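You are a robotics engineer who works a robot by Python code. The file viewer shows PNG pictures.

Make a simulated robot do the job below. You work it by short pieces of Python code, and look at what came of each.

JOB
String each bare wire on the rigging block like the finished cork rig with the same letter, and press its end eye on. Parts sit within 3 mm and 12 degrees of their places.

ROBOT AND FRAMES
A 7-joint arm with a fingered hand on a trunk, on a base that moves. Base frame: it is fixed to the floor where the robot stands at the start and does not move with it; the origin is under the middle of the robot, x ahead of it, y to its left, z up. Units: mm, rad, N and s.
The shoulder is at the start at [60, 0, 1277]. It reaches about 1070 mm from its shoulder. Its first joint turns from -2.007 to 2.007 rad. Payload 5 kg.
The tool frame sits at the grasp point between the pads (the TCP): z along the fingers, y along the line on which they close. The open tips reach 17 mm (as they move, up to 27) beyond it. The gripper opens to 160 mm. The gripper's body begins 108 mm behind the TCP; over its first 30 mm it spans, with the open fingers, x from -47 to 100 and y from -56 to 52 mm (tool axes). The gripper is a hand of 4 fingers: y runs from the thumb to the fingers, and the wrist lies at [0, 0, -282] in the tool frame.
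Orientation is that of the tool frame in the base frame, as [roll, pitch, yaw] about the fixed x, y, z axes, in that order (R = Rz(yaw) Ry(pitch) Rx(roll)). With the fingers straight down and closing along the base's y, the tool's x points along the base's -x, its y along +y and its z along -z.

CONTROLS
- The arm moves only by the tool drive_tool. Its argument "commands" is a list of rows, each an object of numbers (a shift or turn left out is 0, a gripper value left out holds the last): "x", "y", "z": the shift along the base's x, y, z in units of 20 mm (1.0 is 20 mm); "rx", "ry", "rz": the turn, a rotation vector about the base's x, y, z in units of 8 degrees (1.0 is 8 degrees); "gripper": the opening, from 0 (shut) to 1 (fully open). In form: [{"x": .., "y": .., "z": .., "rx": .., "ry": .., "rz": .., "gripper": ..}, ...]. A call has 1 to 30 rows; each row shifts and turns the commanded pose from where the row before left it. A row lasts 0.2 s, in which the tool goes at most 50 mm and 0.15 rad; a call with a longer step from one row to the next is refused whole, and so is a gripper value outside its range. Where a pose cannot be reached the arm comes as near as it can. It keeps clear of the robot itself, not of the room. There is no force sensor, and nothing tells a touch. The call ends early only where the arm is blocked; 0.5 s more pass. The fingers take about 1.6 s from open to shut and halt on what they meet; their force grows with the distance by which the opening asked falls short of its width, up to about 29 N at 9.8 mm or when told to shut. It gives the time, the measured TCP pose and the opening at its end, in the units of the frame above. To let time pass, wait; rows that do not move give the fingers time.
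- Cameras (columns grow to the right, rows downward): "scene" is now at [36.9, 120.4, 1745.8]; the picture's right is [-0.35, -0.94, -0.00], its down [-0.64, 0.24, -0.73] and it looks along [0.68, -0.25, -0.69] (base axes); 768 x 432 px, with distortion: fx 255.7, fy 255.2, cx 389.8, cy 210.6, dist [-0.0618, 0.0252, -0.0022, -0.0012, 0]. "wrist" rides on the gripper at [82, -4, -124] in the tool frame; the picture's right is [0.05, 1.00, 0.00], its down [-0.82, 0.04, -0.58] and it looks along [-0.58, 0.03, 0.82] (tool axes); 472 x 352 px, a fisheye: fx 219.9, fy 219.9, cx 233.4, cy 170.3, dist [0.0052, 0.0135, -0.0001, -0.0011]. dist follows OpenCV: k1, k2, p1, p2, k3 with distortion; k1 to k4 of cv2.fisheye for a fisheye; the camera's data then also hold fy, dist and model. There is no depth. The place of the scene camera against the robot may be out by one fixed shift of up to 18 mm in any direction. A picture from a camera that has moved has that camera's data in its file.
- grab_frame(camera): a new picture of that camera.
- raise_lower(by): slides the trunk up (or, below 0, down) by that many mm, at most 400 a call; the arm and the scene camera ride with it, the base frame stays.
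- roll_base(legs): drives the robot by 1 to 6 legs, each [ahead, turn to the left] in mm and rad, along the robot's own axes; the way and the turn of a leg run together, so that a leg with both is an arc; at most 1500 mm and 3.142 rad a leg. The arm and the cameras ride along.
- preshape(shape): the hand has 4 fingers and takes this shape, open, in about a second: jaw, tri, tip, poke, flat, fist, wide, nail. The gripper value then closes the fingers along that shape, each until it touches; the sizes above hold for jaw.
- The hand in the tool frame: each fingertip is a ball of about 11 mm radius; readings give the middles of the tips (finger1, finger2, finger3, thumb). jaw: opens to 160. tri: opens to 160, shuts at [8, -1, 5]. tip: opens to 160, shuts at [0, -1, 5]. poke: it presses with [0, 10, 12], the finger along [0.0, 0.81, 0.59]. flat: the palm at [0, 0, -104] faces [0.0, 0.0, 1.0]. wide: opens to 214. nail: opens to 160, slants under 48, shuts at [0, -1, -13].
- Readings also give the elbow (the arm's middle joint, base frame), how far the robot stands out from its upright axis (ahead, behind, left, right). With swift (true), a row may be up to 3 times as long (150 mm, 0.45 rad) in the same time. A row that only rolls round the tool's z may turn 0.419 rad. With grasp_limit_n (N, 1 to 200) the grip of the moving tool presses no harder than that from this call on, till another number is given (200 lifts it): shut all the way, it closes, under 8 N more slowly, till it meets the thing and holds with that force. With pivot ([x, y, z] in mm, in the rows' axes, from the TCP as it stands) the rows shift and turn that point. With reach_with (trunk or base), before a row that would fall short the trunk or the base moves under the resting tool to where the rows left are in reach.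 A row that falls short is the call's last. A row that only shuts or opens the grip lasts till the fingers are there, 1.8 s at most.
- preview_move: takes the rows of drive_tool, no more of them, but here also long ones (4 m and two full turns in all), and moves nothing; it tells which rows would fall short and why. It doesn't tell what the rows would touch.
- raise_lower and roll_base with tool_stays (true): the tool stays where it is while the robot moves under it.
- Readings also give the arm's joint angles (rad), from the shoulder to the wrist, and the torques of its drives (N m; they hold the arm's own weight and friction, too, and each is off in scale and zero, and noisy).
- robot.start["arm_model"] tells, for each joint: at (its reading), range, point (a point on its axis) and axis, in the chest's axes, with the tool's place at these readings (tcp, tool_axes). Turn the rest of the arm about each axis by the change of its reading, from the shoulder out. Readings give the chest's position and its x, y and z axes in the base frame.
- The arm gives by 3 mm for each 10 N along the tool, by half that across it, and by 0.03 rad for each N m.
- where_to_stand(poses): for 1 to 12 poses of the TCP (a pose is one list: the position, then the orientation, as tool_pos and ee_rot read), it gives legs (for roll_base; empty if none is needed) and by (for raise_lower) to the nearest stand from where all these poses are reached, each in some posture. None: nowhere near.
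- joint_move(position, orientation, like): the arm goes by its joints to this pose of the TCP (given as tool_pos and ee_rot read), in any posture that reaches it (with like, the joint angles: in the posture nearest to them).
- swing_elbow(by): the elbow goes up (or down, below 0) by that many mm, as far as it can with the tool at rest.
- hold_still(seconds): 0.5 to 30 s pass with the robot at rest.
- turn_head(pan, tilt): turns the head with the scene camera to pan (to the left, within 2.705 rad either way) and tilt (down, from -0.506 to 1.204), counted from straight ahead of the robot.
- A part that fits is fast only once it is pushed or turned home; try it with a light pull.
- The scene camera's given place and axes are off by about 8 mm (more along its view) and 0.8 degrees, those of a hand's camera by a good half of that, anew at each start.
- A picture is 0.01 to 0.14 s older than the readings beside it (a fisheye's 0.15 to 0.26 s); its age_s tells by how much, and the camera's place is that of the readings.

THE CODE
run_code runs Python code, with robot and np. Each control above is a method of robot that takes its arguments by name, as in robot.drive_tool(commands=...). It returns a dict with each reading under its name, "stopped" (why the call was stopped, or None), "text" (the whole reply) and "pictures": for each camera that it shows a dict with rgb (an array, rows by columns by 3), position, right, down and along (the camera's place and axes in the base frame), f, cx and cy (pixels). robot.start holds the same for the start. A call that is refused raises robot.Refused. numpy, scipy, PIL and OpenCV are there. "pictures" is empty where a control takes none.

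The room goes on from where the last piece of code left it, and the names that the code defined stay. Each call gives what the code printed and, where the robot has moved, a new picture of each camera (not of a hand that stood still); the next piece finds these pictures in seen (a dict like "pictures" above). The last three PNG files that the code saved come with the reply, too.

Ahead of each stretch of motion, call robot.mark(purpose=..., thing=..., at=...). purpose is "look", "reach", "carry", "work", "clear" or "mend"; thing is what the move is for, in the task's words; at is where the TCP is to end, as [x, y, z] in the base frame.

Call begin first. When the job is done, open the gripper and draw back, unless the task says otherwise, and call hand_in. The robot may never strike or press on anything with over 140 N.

Request:
begin()

```text
The code runs in /workdir/runs/start0.
time: 0.0
tool_pos: [-24.4, -463.9, 1201.9]
ee_rot: [3.141, 0.001, -3.141]
finger_gap: 159.9
shape: jaw
fingertips: [[30.0, 90.1, 6.7], [-0.8, 90.4, 7.4], [-29.0, 90.2, 7.1], [0.3, -91.8, 4.0]]
joint angles: [1.096, 0.251, -0.744, 1.911, -0.147, 1.237, 2.449]
joint torques: [0.12, -20.57, -1.94, -8.99, 0.21, -0.14, 0.21]
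elbow: [91.4, -125.9, 1647.3]
trunk travel left (down, up): [-886.0, 104.0]
robot x, y, heading: [-1.5, 1.5, -0.0]
stands out: [302.0, 302.0, 345.0, 572.0]
chest position: [-0.8, -1.0, 1277.4]
chest axes: [[1.0, 0.0, 0.0], [0.0, 1.0, 0.0001], [0.0, -0.0001, 1.0]]
head pan, tilt: [-0.356, 0.756]
at 0 s; pictures: scene, wrist
```

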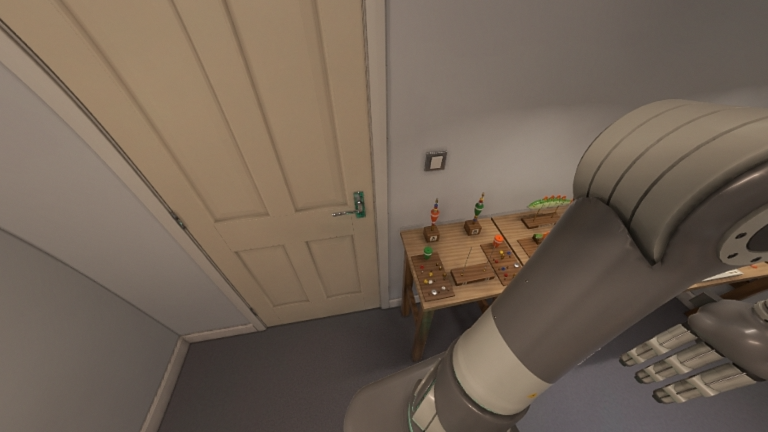

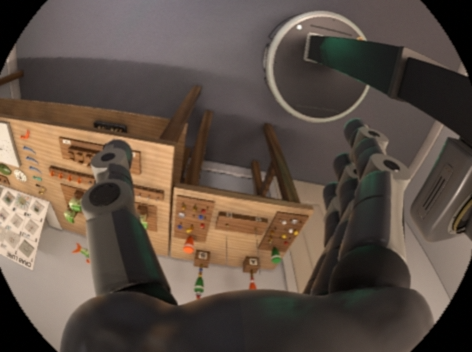

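```python
import json
from PIL import Image
s=robot.start
for k,v in s.items():
    if k!='pictures': print(k, v)
for c,p in s['pictures'].items():
    print(c,{k:(v if k!='rgb' else v.shape) for k,v in p.items()})
im=Image.fromarray(s['pictures']['scene']['rgb'])
im.crop((390,170,600,320)).resize((1470,1050),Image.LANCZOS).save('a.png')
im=Image.fromarray(s['pictures']['wrist']['rgb'])
im.rotate(180).resize((1416,1056),Image.LANCZOS).save('b.png')
```

```text
stopped None
text time: 0.0
tool_pos: [-24.4, -463.9, 1201.9]
ee_rot: [3.141, 0.001, -3.141]
finger_gap: 159.9
shape: jaw
fingertips: [[30.0, 90.1, 6.7], [-0.8, 90.4, 7.4], [-29.0, 90.2, 7.1], [0.3, -91.8, 4.0]]
joint angles: [1.096, 0.251, -0.744, 1.911, -0.147, 1.237, 2.449]
joint torques: [0.12, -20.57, -1.94, -8.99, 0.21, -0.14, 0.21]
elbow: [91.4, -125.9, 1647.3]
trunk travel left (down, up): [-886.0, 104.0]
robot x, y, heading: [-1.5, 1.5, -0.0]
stands out: [302.0, 302.0, 345.0, 572.0]
chest position: [-0.8, -1.0, 1277.4]
chest axes: [[1.0, 0.0, 0.0], [0.0, 1.0, 0.0001], [0.0, -0.0001, 1.0]]
head pan, tilt: [-0.356, 0.756]
time 0.0
tool_pos [-24.4, -463.9, 1201.9]
ee_rot [3.141, 0.001, -3.141]
finger_gap 159.9
shape jaw
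fingertips [[30.0, 90.1, 6.7], [-0.8, 90.4, 7.4], [-29.0, 90.2, 7.1], [0.3, -91.8, 4.0]]
joint angles [1.096, 0.251, -0.744, 1.911, -0.147, 1.237, 2.449]
joint torques [0.12, -20.57, -1.94, -8.99, 0.21, -0.14, 0.21]
elbow [91.4, -125.9, 1647.3]
trunk travel left (down, up) [-886.0, 104.0]
robot x, y, heading [-1.5, 1.5, -0.0]
stands out [302.0, 302.0, 345.0, 572.0]
chest position [-0.8, -1.0, 1277.4]
chest axes [[1.0, 0.0, 0.0], [0.0, 1.0, 0.0001], [0.0, -0.0001, 1.0]]
head pan, tilt [-0.356, 0.756]
arm_model {'at': [1.09642, 0.25098, -0.74421, 1.91114, -0.14713, 1.23726, 2.448], 'range': [[-1.95477, 1.95477], [-0.31416, 2.70526], [-2.56563, 2.56563], [0.03491, 2.56563], [-2.86234, 2.86234], [-2.86234, 2.86234], [-3.00197, 3.00197]], 'point': [[60.0, 0.1, -99.9], [60.0, 0.1, 0.1], [73.2, -25.5, 112.5], [92.9, -122.7, 367.6], [55.9, -245.9, 339.0], [-24.1, -463.9, 206.5], [-24.1, -463.9, 136.5]], 'axis': [[0.0, -0.0001, -1.0], [0.8896, 0.4567, 0.0], [0.1134, -0.2209, 0.9687], [0.9541, -0.2477, -0.1682], [-0.2991, -0.8155, -0.4955], [0.6658, -0.5536, -0.5002], [0.0, -0.0001, -1.0]], 'slides': [False, False, False, False, False, False, False], 'tcp': [-24.1, -463.9, -75.2], 'tool_axes': [[-1.0, 0.0001, 0.0], [0.0001, 1.0, -0.0001], [0.0, -0.0001, -1.0]]}
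scene {'position': array([  36.9,  120.4, 1745.8]), 'right': array([-3.482e-01, -9.374e-01, -1.000e-04]), 'down': array([-0.6431,  0.2389, -0.7276]), 'along': array([ 0.6821, -0.2533, -0.686 ]), 'f': 255.7, 'cx': 389.8, 'cy': 210.6, 'fy': 255.2, 'dist': array([-0.0618,  0.0252, -0.0022, -0.0012,  0.    ]), 'model': 'radial', 'age_s': 0.021, 'rgb': (432, 768, 3)}
wrist {'position': array([-105. , -469. , 1324.9]), 'right': array([-5.170e-02,  9.987e-01,  2.000e-04]), 'down': array([0.8152, 0.0421, 0.5777]), 'along': array([ 0.5769,  0.03  , -0.8163]), 'f': 219.9, 'cx': 233.4, 'cy': 170.3, 'fy': 219.9, 'dist': array([ 0.0052,  0.0135, -0.0001, -0.0011]), 'model': 'fisheye', 'age_s': 0.179, 'rgb': (352, 472, 3)}
at 0 s; pictures: a.png, b.png
```

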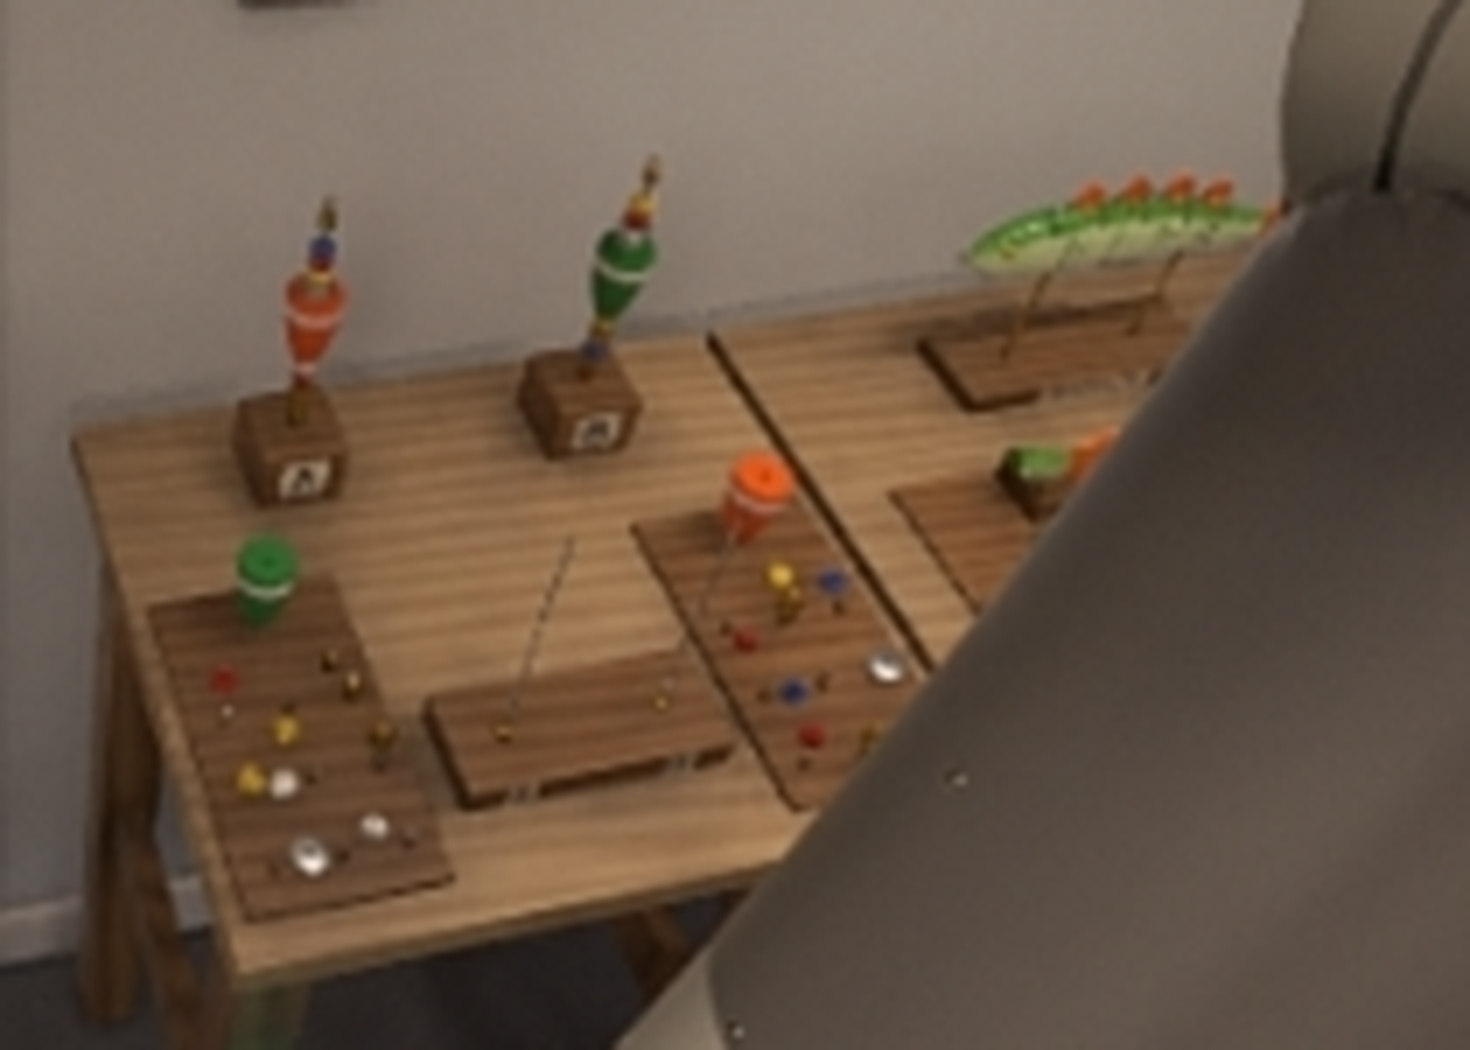

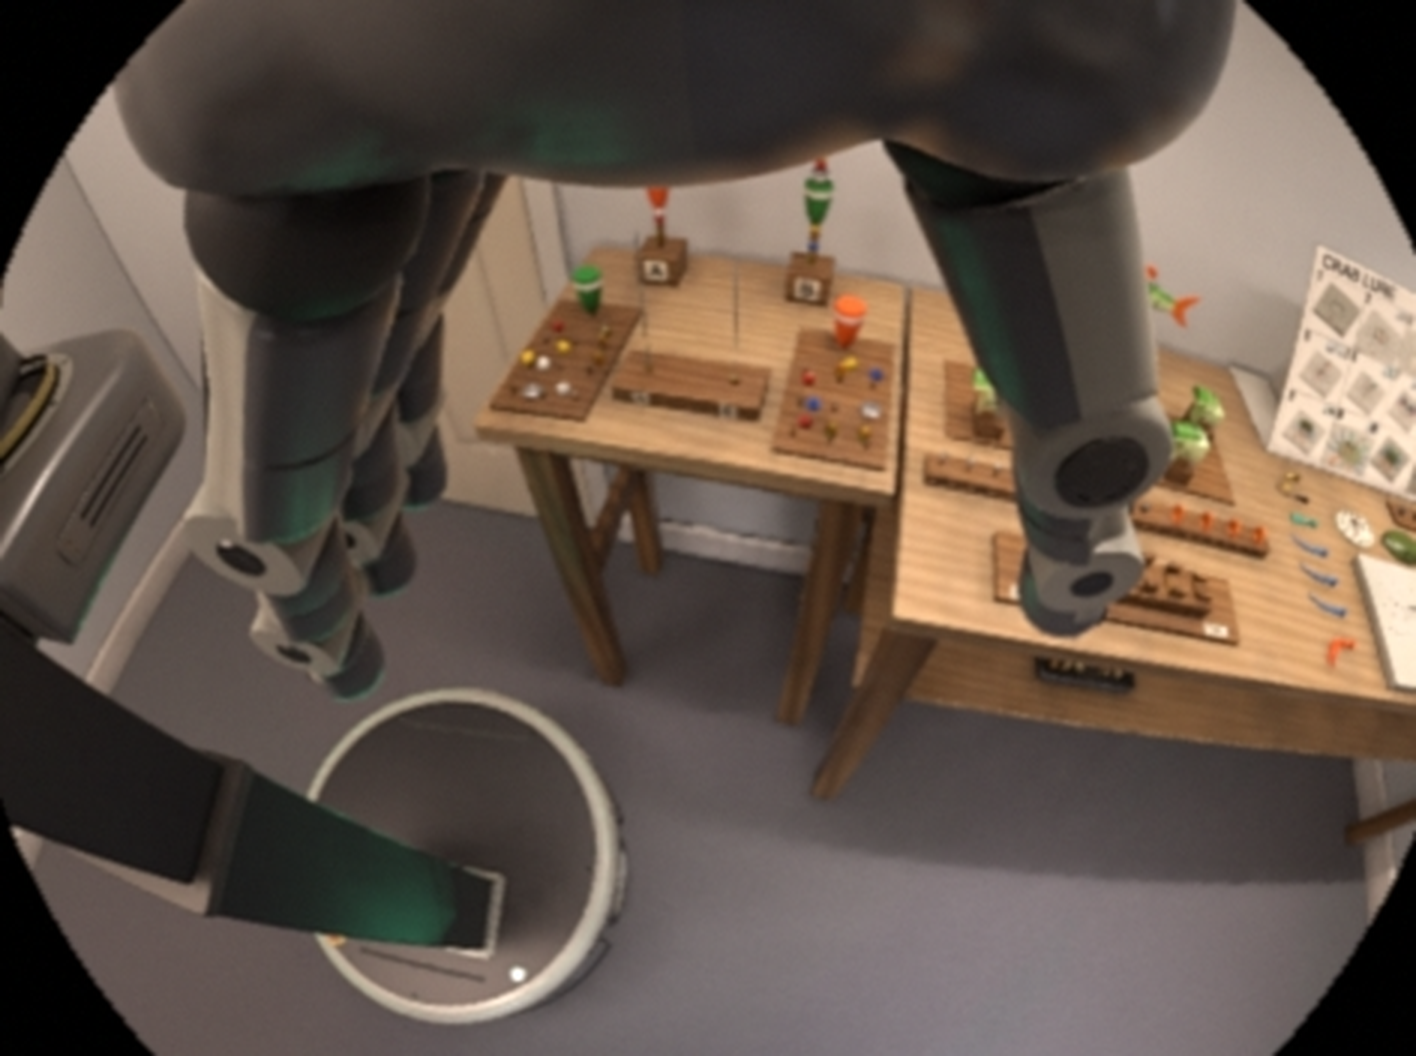

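```python
import cv2, os, pickle, time
from scipy.spatial.transform import Rotation as Rot
np.set_printoptions(precision=2,suppress=True,linewidth=150)
def camR(p): return np.array([p['right'],p['down'],p['along']],float).T
def ray(p,uv):
    uv=np.array(uv,float).reshape(-1,1,2)
    K=np.array([[p['f'],0,p['cx']],[0,p['fy'],p['cy']],[0,0,1.]])
    if p['model']=='fisheye':
        x=(uv[:,0,0]-p['cx'])/p['f']; y=(uv[:,0,1]-p['cy'])/p['fy']
        rd=np.hypot(x,y); th=rd.copy(); k=p['dist']
        for i in range(20):
            th=rd/(1+k[0]*th**2+k[1]*th**4+k[2]*th**6+k[3]*th**8)
        d=np.stack([np.sin(th)*x/np.maximum(rd,1e-9),np.sin(th)*y/np.maximum(rd,1e-9),np.cos(th)],1)
    else:
        n=cv2.undistortPointsIter(uv,K,np.array(p['dist']),None,None,(3,50,1e-9))[:,0]
        d=np.c_[n,np.ones(len(n))]; d/=np.linalg.norm(d,axis=1)[:,None]
    d=d@camR(p).T
    return d[0] if len(d)==1 else d
def proj(p,X):
    X=np.array(X,float).reshape(-1,3)
    c=(X-p['position'])@camR(p)
    if p['model']=='fisheye':
        r=np.hypot(c[:,0],c[:,1]); th=np.arctan2(r,c[:,2]); k=p['dist']
        rd=th*(1+k[0]*th**2+k[1]*th**4+k[2]*th**6+k[3]*th**8)
        uv=np.stack([p['cx']+p['f']*rd*c[:,0]/np.maximum(r,1e-9),p['cy']+p['fy']*rd*c[:,1]/np.maximum(r,1e-9)],1)
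    else:
        x=c[:,0]/c[:,2]; y=c[:,1]/c[:,2]; k1,k2,p1,p2,k3=p['dist']; r2=x*x+y*y
        g=1+k1*r2+k2*r2**2+k3*r2**3
        xd=x*g+2*p1*x*y+p2*(r2+2*x*x); yd=y*g+p1*(r2+2*y*y)+2*p2*x*y
        uv=np.stack([p['cx']+p['f']*xd,p['cy']+p['fy']*yd],1)
    return uv[0] if len(uv)==1 else uv
def tri(obs):
    A=np.zeros((3,3)); b=np.zeros(3)
    for p,uv in obs:
        d=ray(p,uv); M=np.eye(3)-np.outer(d,d); A+=M; b+=M@p['position']
    X=np.linalg.solve(A,b)
    return X,[round(float(np.linalg.norm(proj(p,X)-uv)),2) for p,uv in obs]
def onz(p,uv,z):
    d=ray(p,uv); return p['position']+d*(z-p['position'][2])/d[2]
S0=s['pictures']['scene']; W0=s['pictures']['wrist']
fs=lambda x,y:(390+x/7-.5,170+y/7-.5)
fw=lambda x,y:(472-x/3-.5,352-y/3-.5)
pts={'labA':((305,478),(655,270)),'labB':((596,430),(808,289)),'green top':((268,558),(587,273)),'orange top':((760,474),(850,305)),
'wA base':((504,733),(648,371)),'wB base':((660,702),(735,381)),'wA top':((571,538),(637,232)),'tblFL':((238,975),(478,425)),'tblBL':((73,432),(597,248)),'tblBR':((710,338),(906,287)),
'silverL':((310,857),(532,391)),'silverR':((885,667),(871,410))}
for k,(a,b) in pts.items(): print(k,*tri([(S0,fs(*a)),(W0,fw(*b))]))
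```

```text
labA [ 699.14 -342.69  837.1 ] [0.66, 0.73]
labB [ 669.43 -554.42  832.62] [0.58, 0.68]
green top [ 615.62 -268.04  884.15] [0.7, 0.77]
orange top [ 564.74 -595.77  880.96] [0.4, 0.49]
wA base [ 479.5  -361.45  834.63] [0.32, 0.37]
wB base [ 464.37 -461.68  835.28] [0.46, 0.56]
wA top [ 481.76 -362.35 1014.97] [0.27, 0.33]
tblFL [ 415.94 -160.38  802.31] [1.3, 1.36]
tblBL [ 826.27 -229.34  800.18] [1.36, 1.4]
tblBR [ 734.43 -706.62  808.91] [0.59, 0.67]
silverL [ 456.66 -223.16  820.4 ] [0.87, 0.95]
silverR [ 439.35 -615.93  824.8 ] [0.42, 0.54]
at 0 s; pictures: none, as the robot has not moved
```

```python
U=np.array([0.982,-0.189,0]); V=np.array([0.189,0.982,0])
uv=lambda X:np.array([X@U,X@V,X[2]])
for k,b,z in [('t2 FL',(893,618),805),('t2 front',(1400,690),805),('t2 BL',(912,290),805),('t1 FR',(893,487),805),('t1 FL',(478,425),805),('leg t2',(822,797),0),('leg t1 FR',(790,722),0),('leg t1 FL',(612,684),0),
  ('base a',(625,850),300),('base b',(460,690),300),('base c',(470,1020),300),
  ('Lb FL',(494,408),810),('Lb FR',(585,418),810),('Lb BR',(643,310),810),('Rb FL',(775,450),810),('Rb FR',(884,466),810),('Rb BR',(895,343),810),('Rb BL',(800,330),810)]:
    X=onz(W0,fw(*b),z); print(k,X,uv(X))
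Image.fromarray(S0['rgb']).resize((1536,864),Image.LANCZOS).save('a.png')
print(robot.where_to_stand(poses=[[565,-596,860,3.141,0,2.95],[440,-616,825,3.141,0,2.95],[456,-223,825,3.141,0,2.95],[480,-361,1050,3.141,0,2.95],[615,-268,860,3.141,0,2.95]])['text'])
```

```text
t2 FL [ 187.32 -618.07  805.  ] [ 300.76 -571.54  805.  ]
t2 front [   84.07 -1310.98   805.  ] [  330.34 -1271.49   805.  ]
t2 BL [ 738.64 -719.43  805.  ] [ 861.32 -566.88  805.  ]
t1 FR [ 345.41 -634.86  805.  ] [ 459.18 -558.15  805.  ]
t1 FL [ 418.96 -163.13  805.  ] [442.25 -81.01 805.  ]
leg t2 [ 214.55 -670.71    0.  ] [ 337.45 -618.08    0.  ]
leg t1 FR [ 377.87 -604.14    0.  ] [ 485.25 -521.84    0.  ]
leg t1 FL [ 445.1  -216.83    0.  ] [ 478.07 -128.8     0.  ]
base a [  42.24 -325.22  300.  ] [ 102.95 -311.38  300.  ]
base b [284.23  -4.77 300.  ] [280.01  49.03 300.  ]
base c [-257.74 -116.41  300.  ] [-231.1  -163.02  300.  ]
Lb FL [ 442.72 -178.16  810.  ] [468.42 -91.28 810.  ]
Lb FR [ 426.09 -294.16  810.  ] [ 474.01 -208.33  810.  ]
Lb BR [ 641.92 -333.32  810.  ] [ 693.36 -205.99  810.  ]
Rb FL [ 385.25 -508.82  810.  ] [ 474.49 -426.85  810.  ]
Rb FR [ 370.23 -626.77  810.  ] [ 482.02 -545.52  810.  ]
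Rb BR [ 592.69 -669.89  810.  ] [ 708.63 -545.82  810.  ]
Rb BL [ 606.57 -544.35  810.  ] [ 698.53 -419.91  810.  ]
legs: [[0.0, -1.107], [167.7, 0.0], [0.0, 1.107]]
by: 0.0
at 0 s; pictures: scene, wrist, a.png
```

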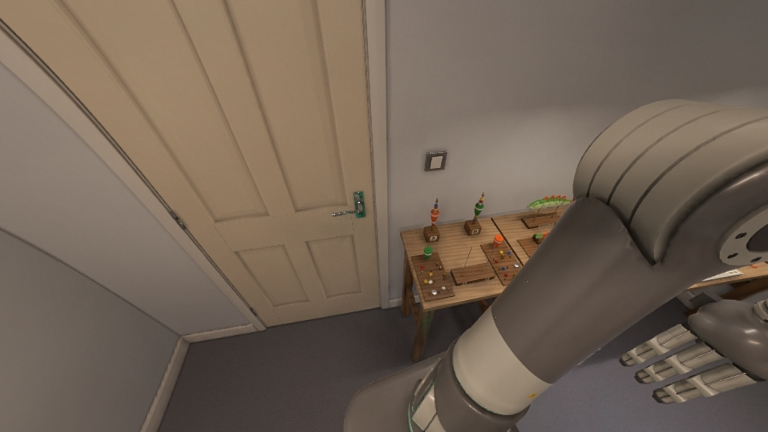

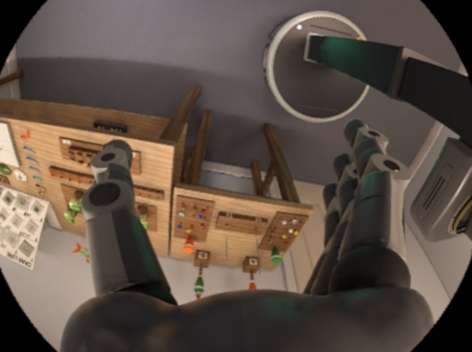

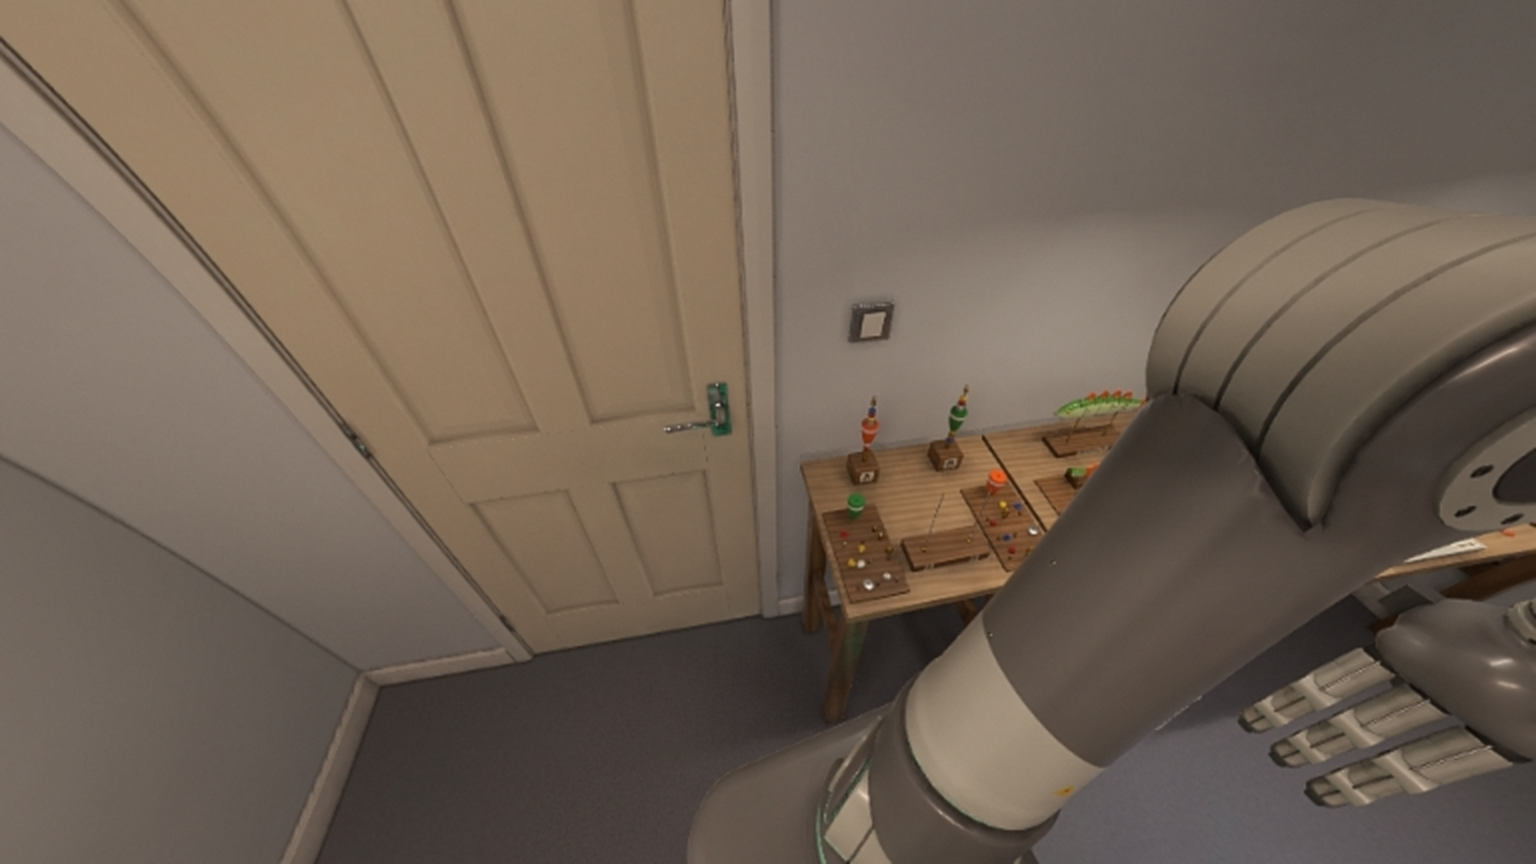

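```python
LOG=[]   # all pictures with readings
def Rof(r): return Rot.from_euler('xyz',r['ee_rot']).as_matrix()
def Rdown(yaw=0.,tilt=0.):
    # fingers down; yaw of the hand about base z; tilt: fingers lean ahead
    return Rot.from_euler('z',yaw).as_matrix()@Rot.from_euler('y',-tilt).as_matrix()@np.diag([-1.,1,-1])
CMD={'p':np.array(s['tool_pos'],float),'R':Rdown(0),'g':1.0}
def rows_to(way,p0=None,R0=None,g0=None,step=40.,rstep=0.13,ease=True):
    # way: list of (p,R,g); straight pieces
    p=CMD['p'].copy() if p0 is None else p0; R=CMD['R'] if R0 is None else R0; g=CMD['g'] if g0 is None else g0
    rows=[]
    for w in way:
        q,Q,h=w[:3]; st=w[3] if len(w)>3 else step
        q=np.array(q,float); Q=R if Q is None else Q; h=g if h is None else h
        rv=Rot.from_matrix(Q@R.T).as_rotvec(); d=q-p
        n=int(max(1,np.ceil(np.linalg.norm(d)/st-1e-6),np.ceil(np.linalg.norm(rv)/rstep-1e-6)))
        for i in range(n):
            r=dict(zip('xyz',map(float,d/n/20)))
            r.update(dict(zip(('rx','ry','rz'),map(float,rv/n/np.radians(8)))))
            r['gripper']=float(g+(h-g)*(i+1)/n)
            rows.append(r)
        p,R,g=q,Q,h
    return rows,(p,R,g)
def keep(r,tag=''):
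    e={k:r.get(k) for k in ('time','tool_pos','ee_rot','finger_gap','fingertips','joint angles','joint torques','elbow','chest position','chest axes')}
    e['tag']=tag; e['pics']=r.get('pictures',{}); e['cmd']=(CMD['p'].copy(),CMD['R'].copy(),CMD['g'])
    LOG.append(e); return len(LOG)-1
def show(r):
    print('t',r['time'],'pos',r['tool_pos'],'cmd',CMD['p'],'rot',r['ee_rot'],'gap',r['finger_gap'],'stopped',r['stopped'],'pics',list(r['pictures']))
def go(way,tag='',step=40.,**kw):
    rows,(p,R,g)=rows_to(way,step=step)
    assert len(rows)<=30,len(rows)
    r=robot.drive_tool(commands=rows,**kw)
    CMD.update(p=p,R=R,g=g); show(r); i=keep(r,tag); print('log',i)
    return r
YAW=-0.17
rows,_=rows_to([([400,-400,1110],Rdown(YAW),1.0)])
print(robot.preview_move(commands=rows)['text'])
robot.mark(purpose='look',thing='rigging block and part boards',at=[400,-400,1110])
r=robot.preshape(shape='tip'); print(r['text'])
r=go([([400,-400,1110],Rdown(YAW),1.0)],'front'); print(r['text'])
```

```text
every row is in reach
fingertips at the last pose, as now bent (base frame): [[386.0, -306.0, 1102.0], [416.0, -312.0, 1102.0], [445.0, -317.0, 1102.0], [385.0, -491.0, 1105.0]]
time: 0.9
tool_pos: [-24.4, -463.9, 1201.9]
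ee_rot: [3.141, 0.001, -3.141]
finger_gap: 159.9
shape: tip
fingertips: [[29.9, 118.5, -9.7], [-0.8, 90.4, 7.4], [-30.1, 118.1, -9.4], [-0.2, -93.3, 3.8]]
joint angles: [1.096, 0.251, -0.744, 1.911, -0.147, 1.237, 2.449]
joint torques: [0.38, -19.72, -2.64, -8.62, 0.33, -0.22, 0.08]
elbow: [91.4, -125.9, 1647.3]
trunk travel left (down, up): [-886.0, 104.0]
robot x, y, heading: [-1.5, 1.5, -0.0]
stands out: [302.0, 302.0, 345.0, 573.0]
chest position: [-0.8, -1.0, 1277.4]
chest axes: [[1.0, 0.0, 0.0], [0.0, 1.0, 0.0001], [0.0, -0.0001, 1.0]]
head pan, tilt: [-0.356, 0.756]
t 3.7 pos [399.3, -398.2, 1110.0] cmd [ 400. -400. 1110.] rot [-3.135, -0.001, 2.977] gap 159.9 stopped None pics []
log 0
time: 3.7
tool_pos: [399.3, -398.2, 1110.0]
ee_rot: [-3.135, -0.001, 2.977]
finger_gap: 159.9
shape: tip
fingertips: [[30.0, 121.5, -11.5], [-0.5, 90.7, 6.1], [-30.2, 122.7, -12.4], [-0.2, -93.3, 3.8]]
joint angles: [-0.003, 0.791, -1.196, 1.836, 0.454, 1.314, 3.012]
joint torques: [0.34, -26.06, -8.45, -5.9, 0.38, -0.1, 0.13]
elbow: [344.6, -37.2, 1539.9]
joints allow a turn about the tool's z of: [1.222, -6.283]
trunk travel left (down, up): [-886.0, 104.0]
robot x, y, heading: [-1.5, 1.5, -0.0]
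stands out: [463.0, 302.0, 345.0, 509.0]
chest position: [-1.0, -0.9, 1277.6]
chest axes: [[1.0, 0.0, 0.0002], [0.0, 1.0, 0.0], [-0.0002, 0.0, 1.0]]
head pan, tilt: [-0.356, 0.756]
at 4 s; pictures: scene, wrist
```

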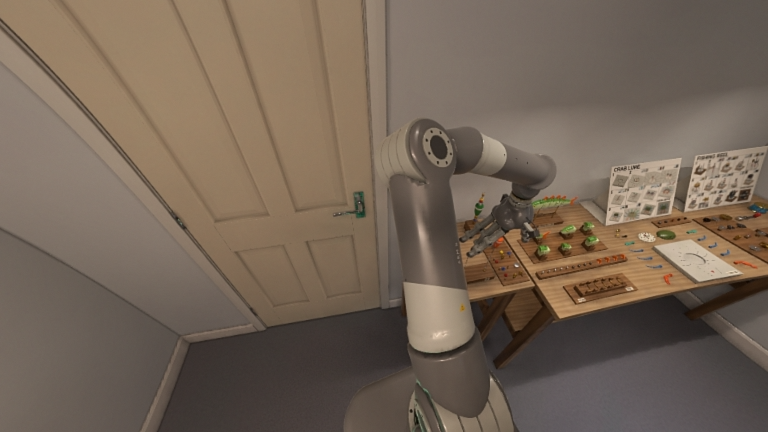

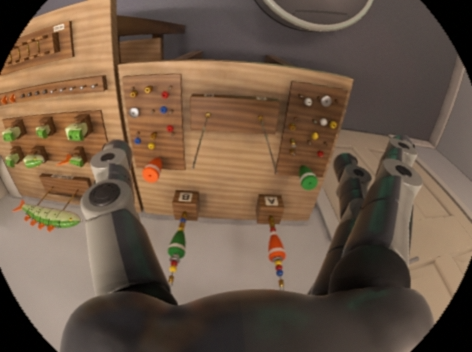

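```python
LOG[-1]['pics']=dict(seen)
def crop(p,box,sc,name,rot=True,gamma=1.0):
    a=p['rgb']
    if gamma!=1: a=(255*(a/255.)**gamma).astype(np.uint8)
    im=Image.fromarray(a).crop(box); im=im.resize((int(im.width*sc),int(im.height*sc)),Image.BICUBIC)
    if rot: im=im.rotate(180)
    if name: im.save(name)
    return im
W1=seen['wrist']
crop(W1,(110,60,360,300),5,'a.png')
print({k:v for k,v in W1.items() if k!='rgb'})
```

```text
{'position': array([ 318.9, -388.9, 1235.6]), 'right': array([ 0.12,  0.99, -0.  ]), 'down': array([ 0.81, -0.09,  0.58]), 'along': array([ 0.57, -0.07, -0.82]), 'f': 219.9, 'cx': 233.4, 'cy': 170.3, 'fy': 219.9, 'dist': array([ 0.01,  0.01, -0.  , -0.  ]), 'model': 'fisheye', 'age_s': 0.181}
at 4 s; pictures: a.png
```

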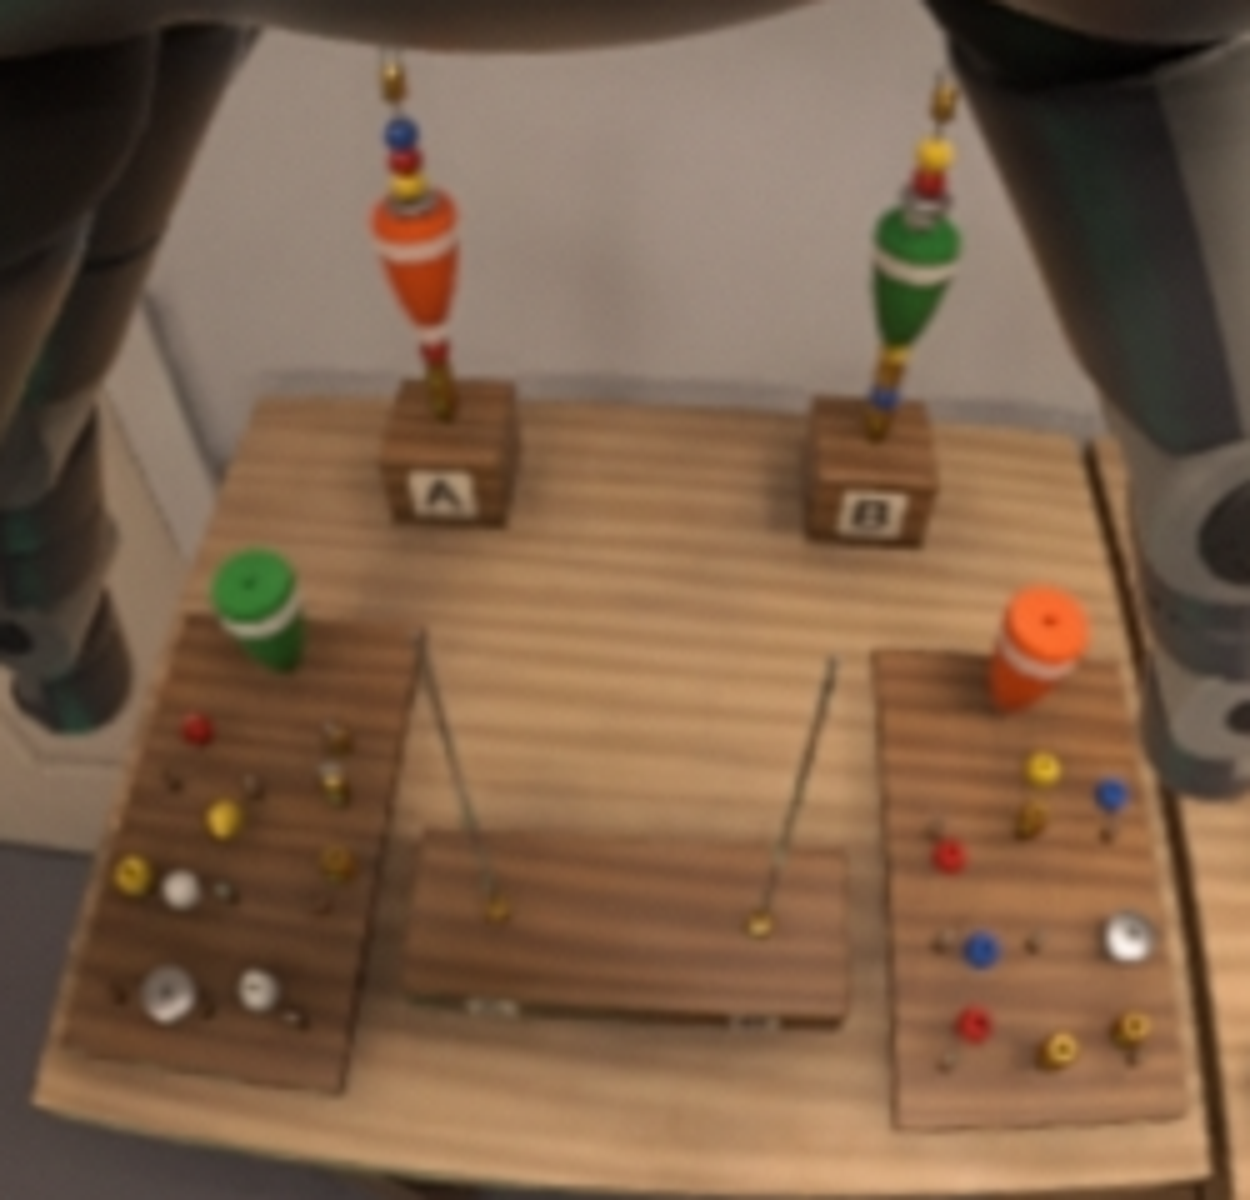

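```python
AM=s['arm_model']
def fk(q,chest=np.zeros(3),CA=np.eye(3),pts=False):
    T=np.eye(4); P=[]
    for i in range(7):
        a=np.array(AM['axis'][i]); a=a/np.linalg.norm(a); p=np.array(AM['point'][i])
        P.append(T[:3,:3]@p+T[:3,3])
        R=Rot.from_rotvec(a*(q[i]-AM['at'][i])).as_matrix()
        M=np.eye(4); M[:3,:3]=R; M[:3,3]=p-R@p; T=T@M
    p=T[:3,:3]@np.array(AM['tcp'])+T[:3,3]; R=T[:3,:3]@np.array(AM['tool_axes']).T
    if pts: return [chest+CA@x for x in P]
    return chest+CA@p,CA@R
print(fk(r['joint angles'],np.array(r['chest position']))[0])
f1=lambda x,y:(360-x/5-.5,300-y/5-.5)
for k,a,b,c in [('wA top',(571,538),(637,232),(421,632)),('wB top',None,(736,262),(833,658)),('wA base',(504,733),(648,371),(497,908)),('wB base',(660,702),(735,381),(760,925)),
   ('green',(268,558),(587,273),(250,582)),('orange',(760,474),(850,305),(1049,621)),('eyeA',(328,215),None,(392,80)),('eyeB',(650,175),None,(943,103)),('labA',(305,478),(655,270),(441,493)),('labB',(596,430),(808,289),(872,514)),
   ('silverL',(310,857),(532,391),(167,994)),('silverR',(885,667),(871,410),(1129,938))]:
    ob=[(W1,f1(*c))]+([(S0,fs(*a))] if a else [])+([(W0,fw(*b))] if b else [])
    X,e=tri(ob); print(k,X,uv(X),e)
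P=lambda u,v,z:np.linalg.solve(np.array([U,V,[0,0,1]]),[u,v,z])
for yaw in (-0.17,0,0.15):
    rows,_=rows_to([(P(455,-315,935),Rdown(yaw,0.6),1.0)])
    print(yaw,robot.preview_move(commands=rows)['text'])
```

```text
[ 398.81 -400.88 1110.64]
wA top [ 480.7  -359.95 1016.97] [ 540.08 -262.62 1016.97] [2.96, 0.27, 1.11]
wB top [ 482.83 -463.15  983.82] [ 561.67 -363.56  983.82] [2.38, 1.12]
wA base [ 479.52 -359.79  835.8 ] [ 538.89 -262.69  835.8 ] [1.53, 0.41, 0.7]
wB base [ 462.81 -459.84  836.65] [ 541.39 -364.09  836.65] [1.35, 0.21, 0.98]
green [ 613.17 -266.21  887.  ] [ 652.45 -145.53  887.  ] [1.44, 0.56, 1.18]
orange [ 562.25 -595.46  881.85] [ 664.67 -478.48  881.85] [1.13, 0.52, 0.63]
eyeA [ 724.14 -342.9  1048.43] [ 775.91 -199.87 1048.43] [1.0, 0.49]
eyeB [ 690.75 -551.9  1045.64] [ 782.63 -411.41 1045.64] [1.42, 0.69]
labA [ 698.46 -341.51  838.62] [ 750.43 -203.35  838.62] [0.87, 0.67, 0.83]
labB [ 668.89 -553.92  832.62] [ 761.54 -417.53  832.62] [0.42, 0.48, 0.8]
silverL [ 455.86 -221.4   823.22] [ 489.5  -131.26  823.22] [1.75, 0.89, 1.26]
silverR [ 436.37 -614.01  826.96] [ 544.56 -520.49  826.96] [1.13, 0.42, 0.86]
-0.17 every row is in reach
fingertips at the last pose, as now bent (base frame): [[378.0, -270.0, 927.0], [407.0, -308.0, 929.0], [426.0, -279.0, 961.0], [374.0, -488.0, 931.0]]
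0 every row is in reach
fingertips at the last pose, as now bent (base frame): [[357.0, -274.0, 927.0], [391.0, -306.0, 929.0], [406.0, -274.0, 961.0], [390.0, -489.0, 931.0]]
0.15 every row is in reach
fingertips at the last pose, as now bent (base frame): [[339.0, -279.0, 927.0], [378.0, -306.0, 929.0], [388.0, -272.0, 961.0], [404.0, -487.0, 931.0]]
at 4 s; pictures: scene, wrist
```

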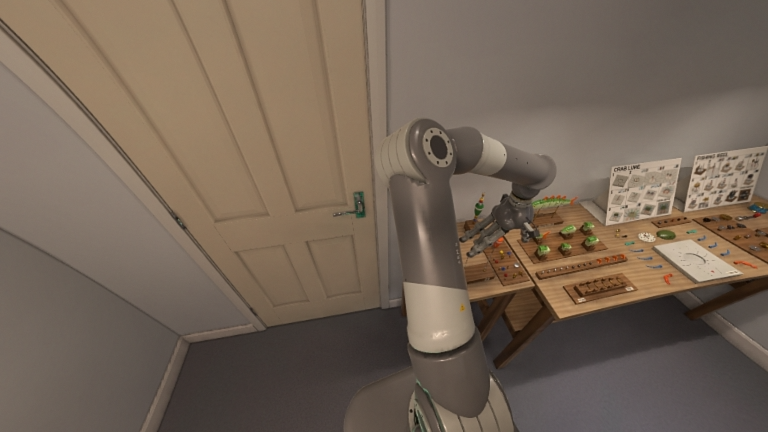

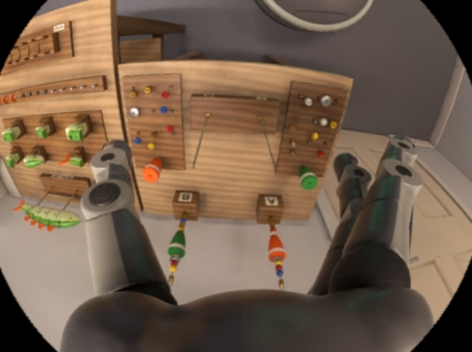

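```python
def snap(tag=''):
    r=robot.grab_frame(camera='wrist'); p=r['pictures']['wrist']
    LOG[-1]['pics']=dict(LOG[-1]['pics']); LOG[-1]['pics']['wrist']=p
    return p
t=P(455,-315,935)
robot.mark(purpose='look',thing='letters on the rigging block, sample rigs',at=list(t))
r=go([(t,Rdown(YAW,0.6),1.0)],'L1',step=30); print(r['joint angles'])
W2=snap()
crop(W2,(60,30,412,310),4,'a.png')
```

```text
t 5.4 pos [388.9, -395.0, 936.1] cmd [ 387.26 -395.31  935.  ] rot [-3.139, 0.599, 2.977] gap 159.9 stopped None pics []
log 1
[0.422, 0.942, -0.778, 2.211, 1.627, 1.215, 1.866]
at 5 s; pictures: scene, wrist, a.png
```

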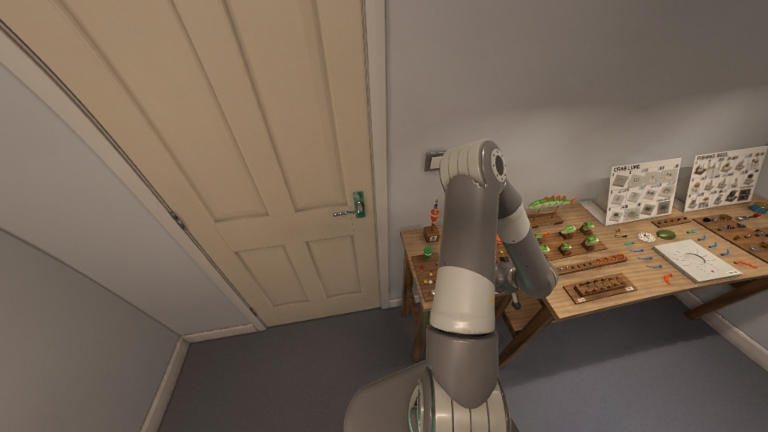

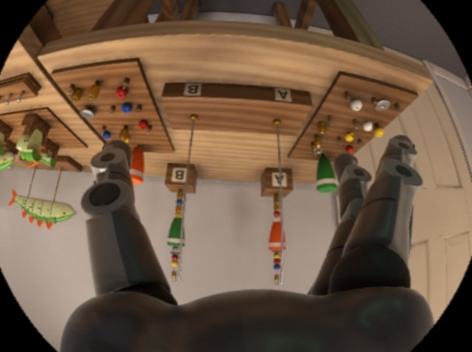

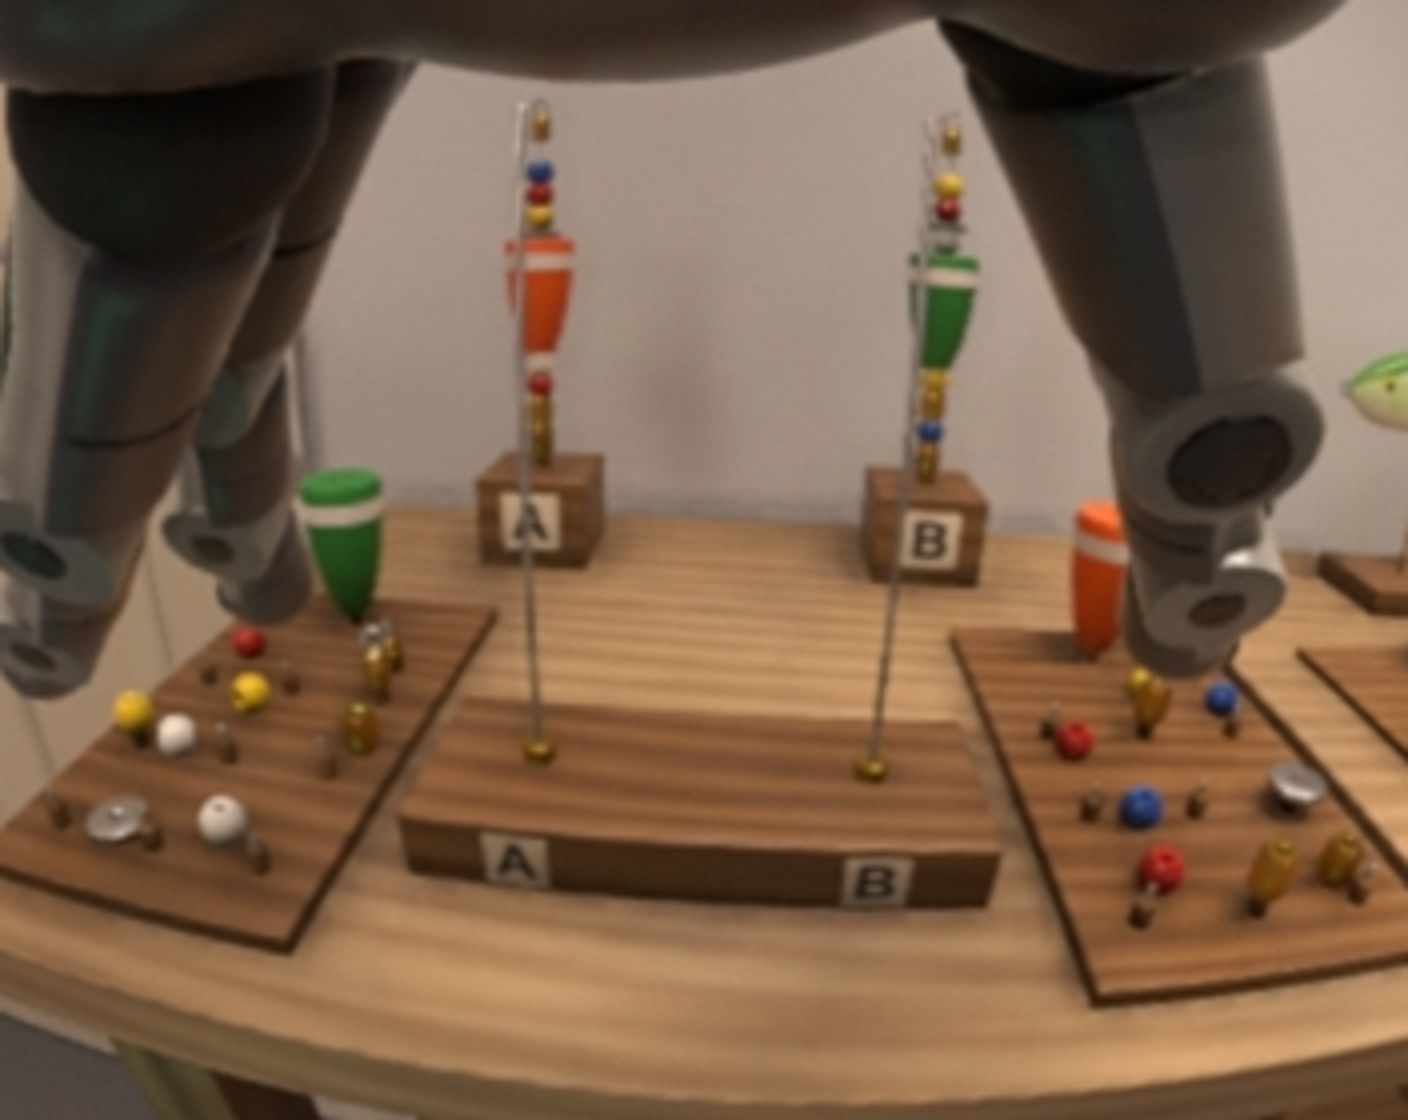

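```python
crop(W2,(300,75,420,200),9,'a.png',gamma=0.85)
crop(W2,(50,55,180,190),9,'b.png',gamma=0.85)
a=crop(W2,(255,185,300,292),10,None,gamma=.85); b=crop(W2,(155,180,200,287),10,None,gamma=.85)
c=crop(W1,(255,205,300,298),11,None,gamma=.85); d=crop(W1,(155,200,200,293),11,None,gamma=.85)
def hcat(ims,name):
    W=sum(i.width for i in ims); H=max(i.height for i in ims); o=Image.new('RGB',(W,H)); x=0
    for i in ims: o.paste(i,(x,0)); x+=i.width
    o.save(name); return o
hcat([a,c,b,d],'c.png')
```

```text
at 5 s; pictures: a.png, b.png, c.png
```

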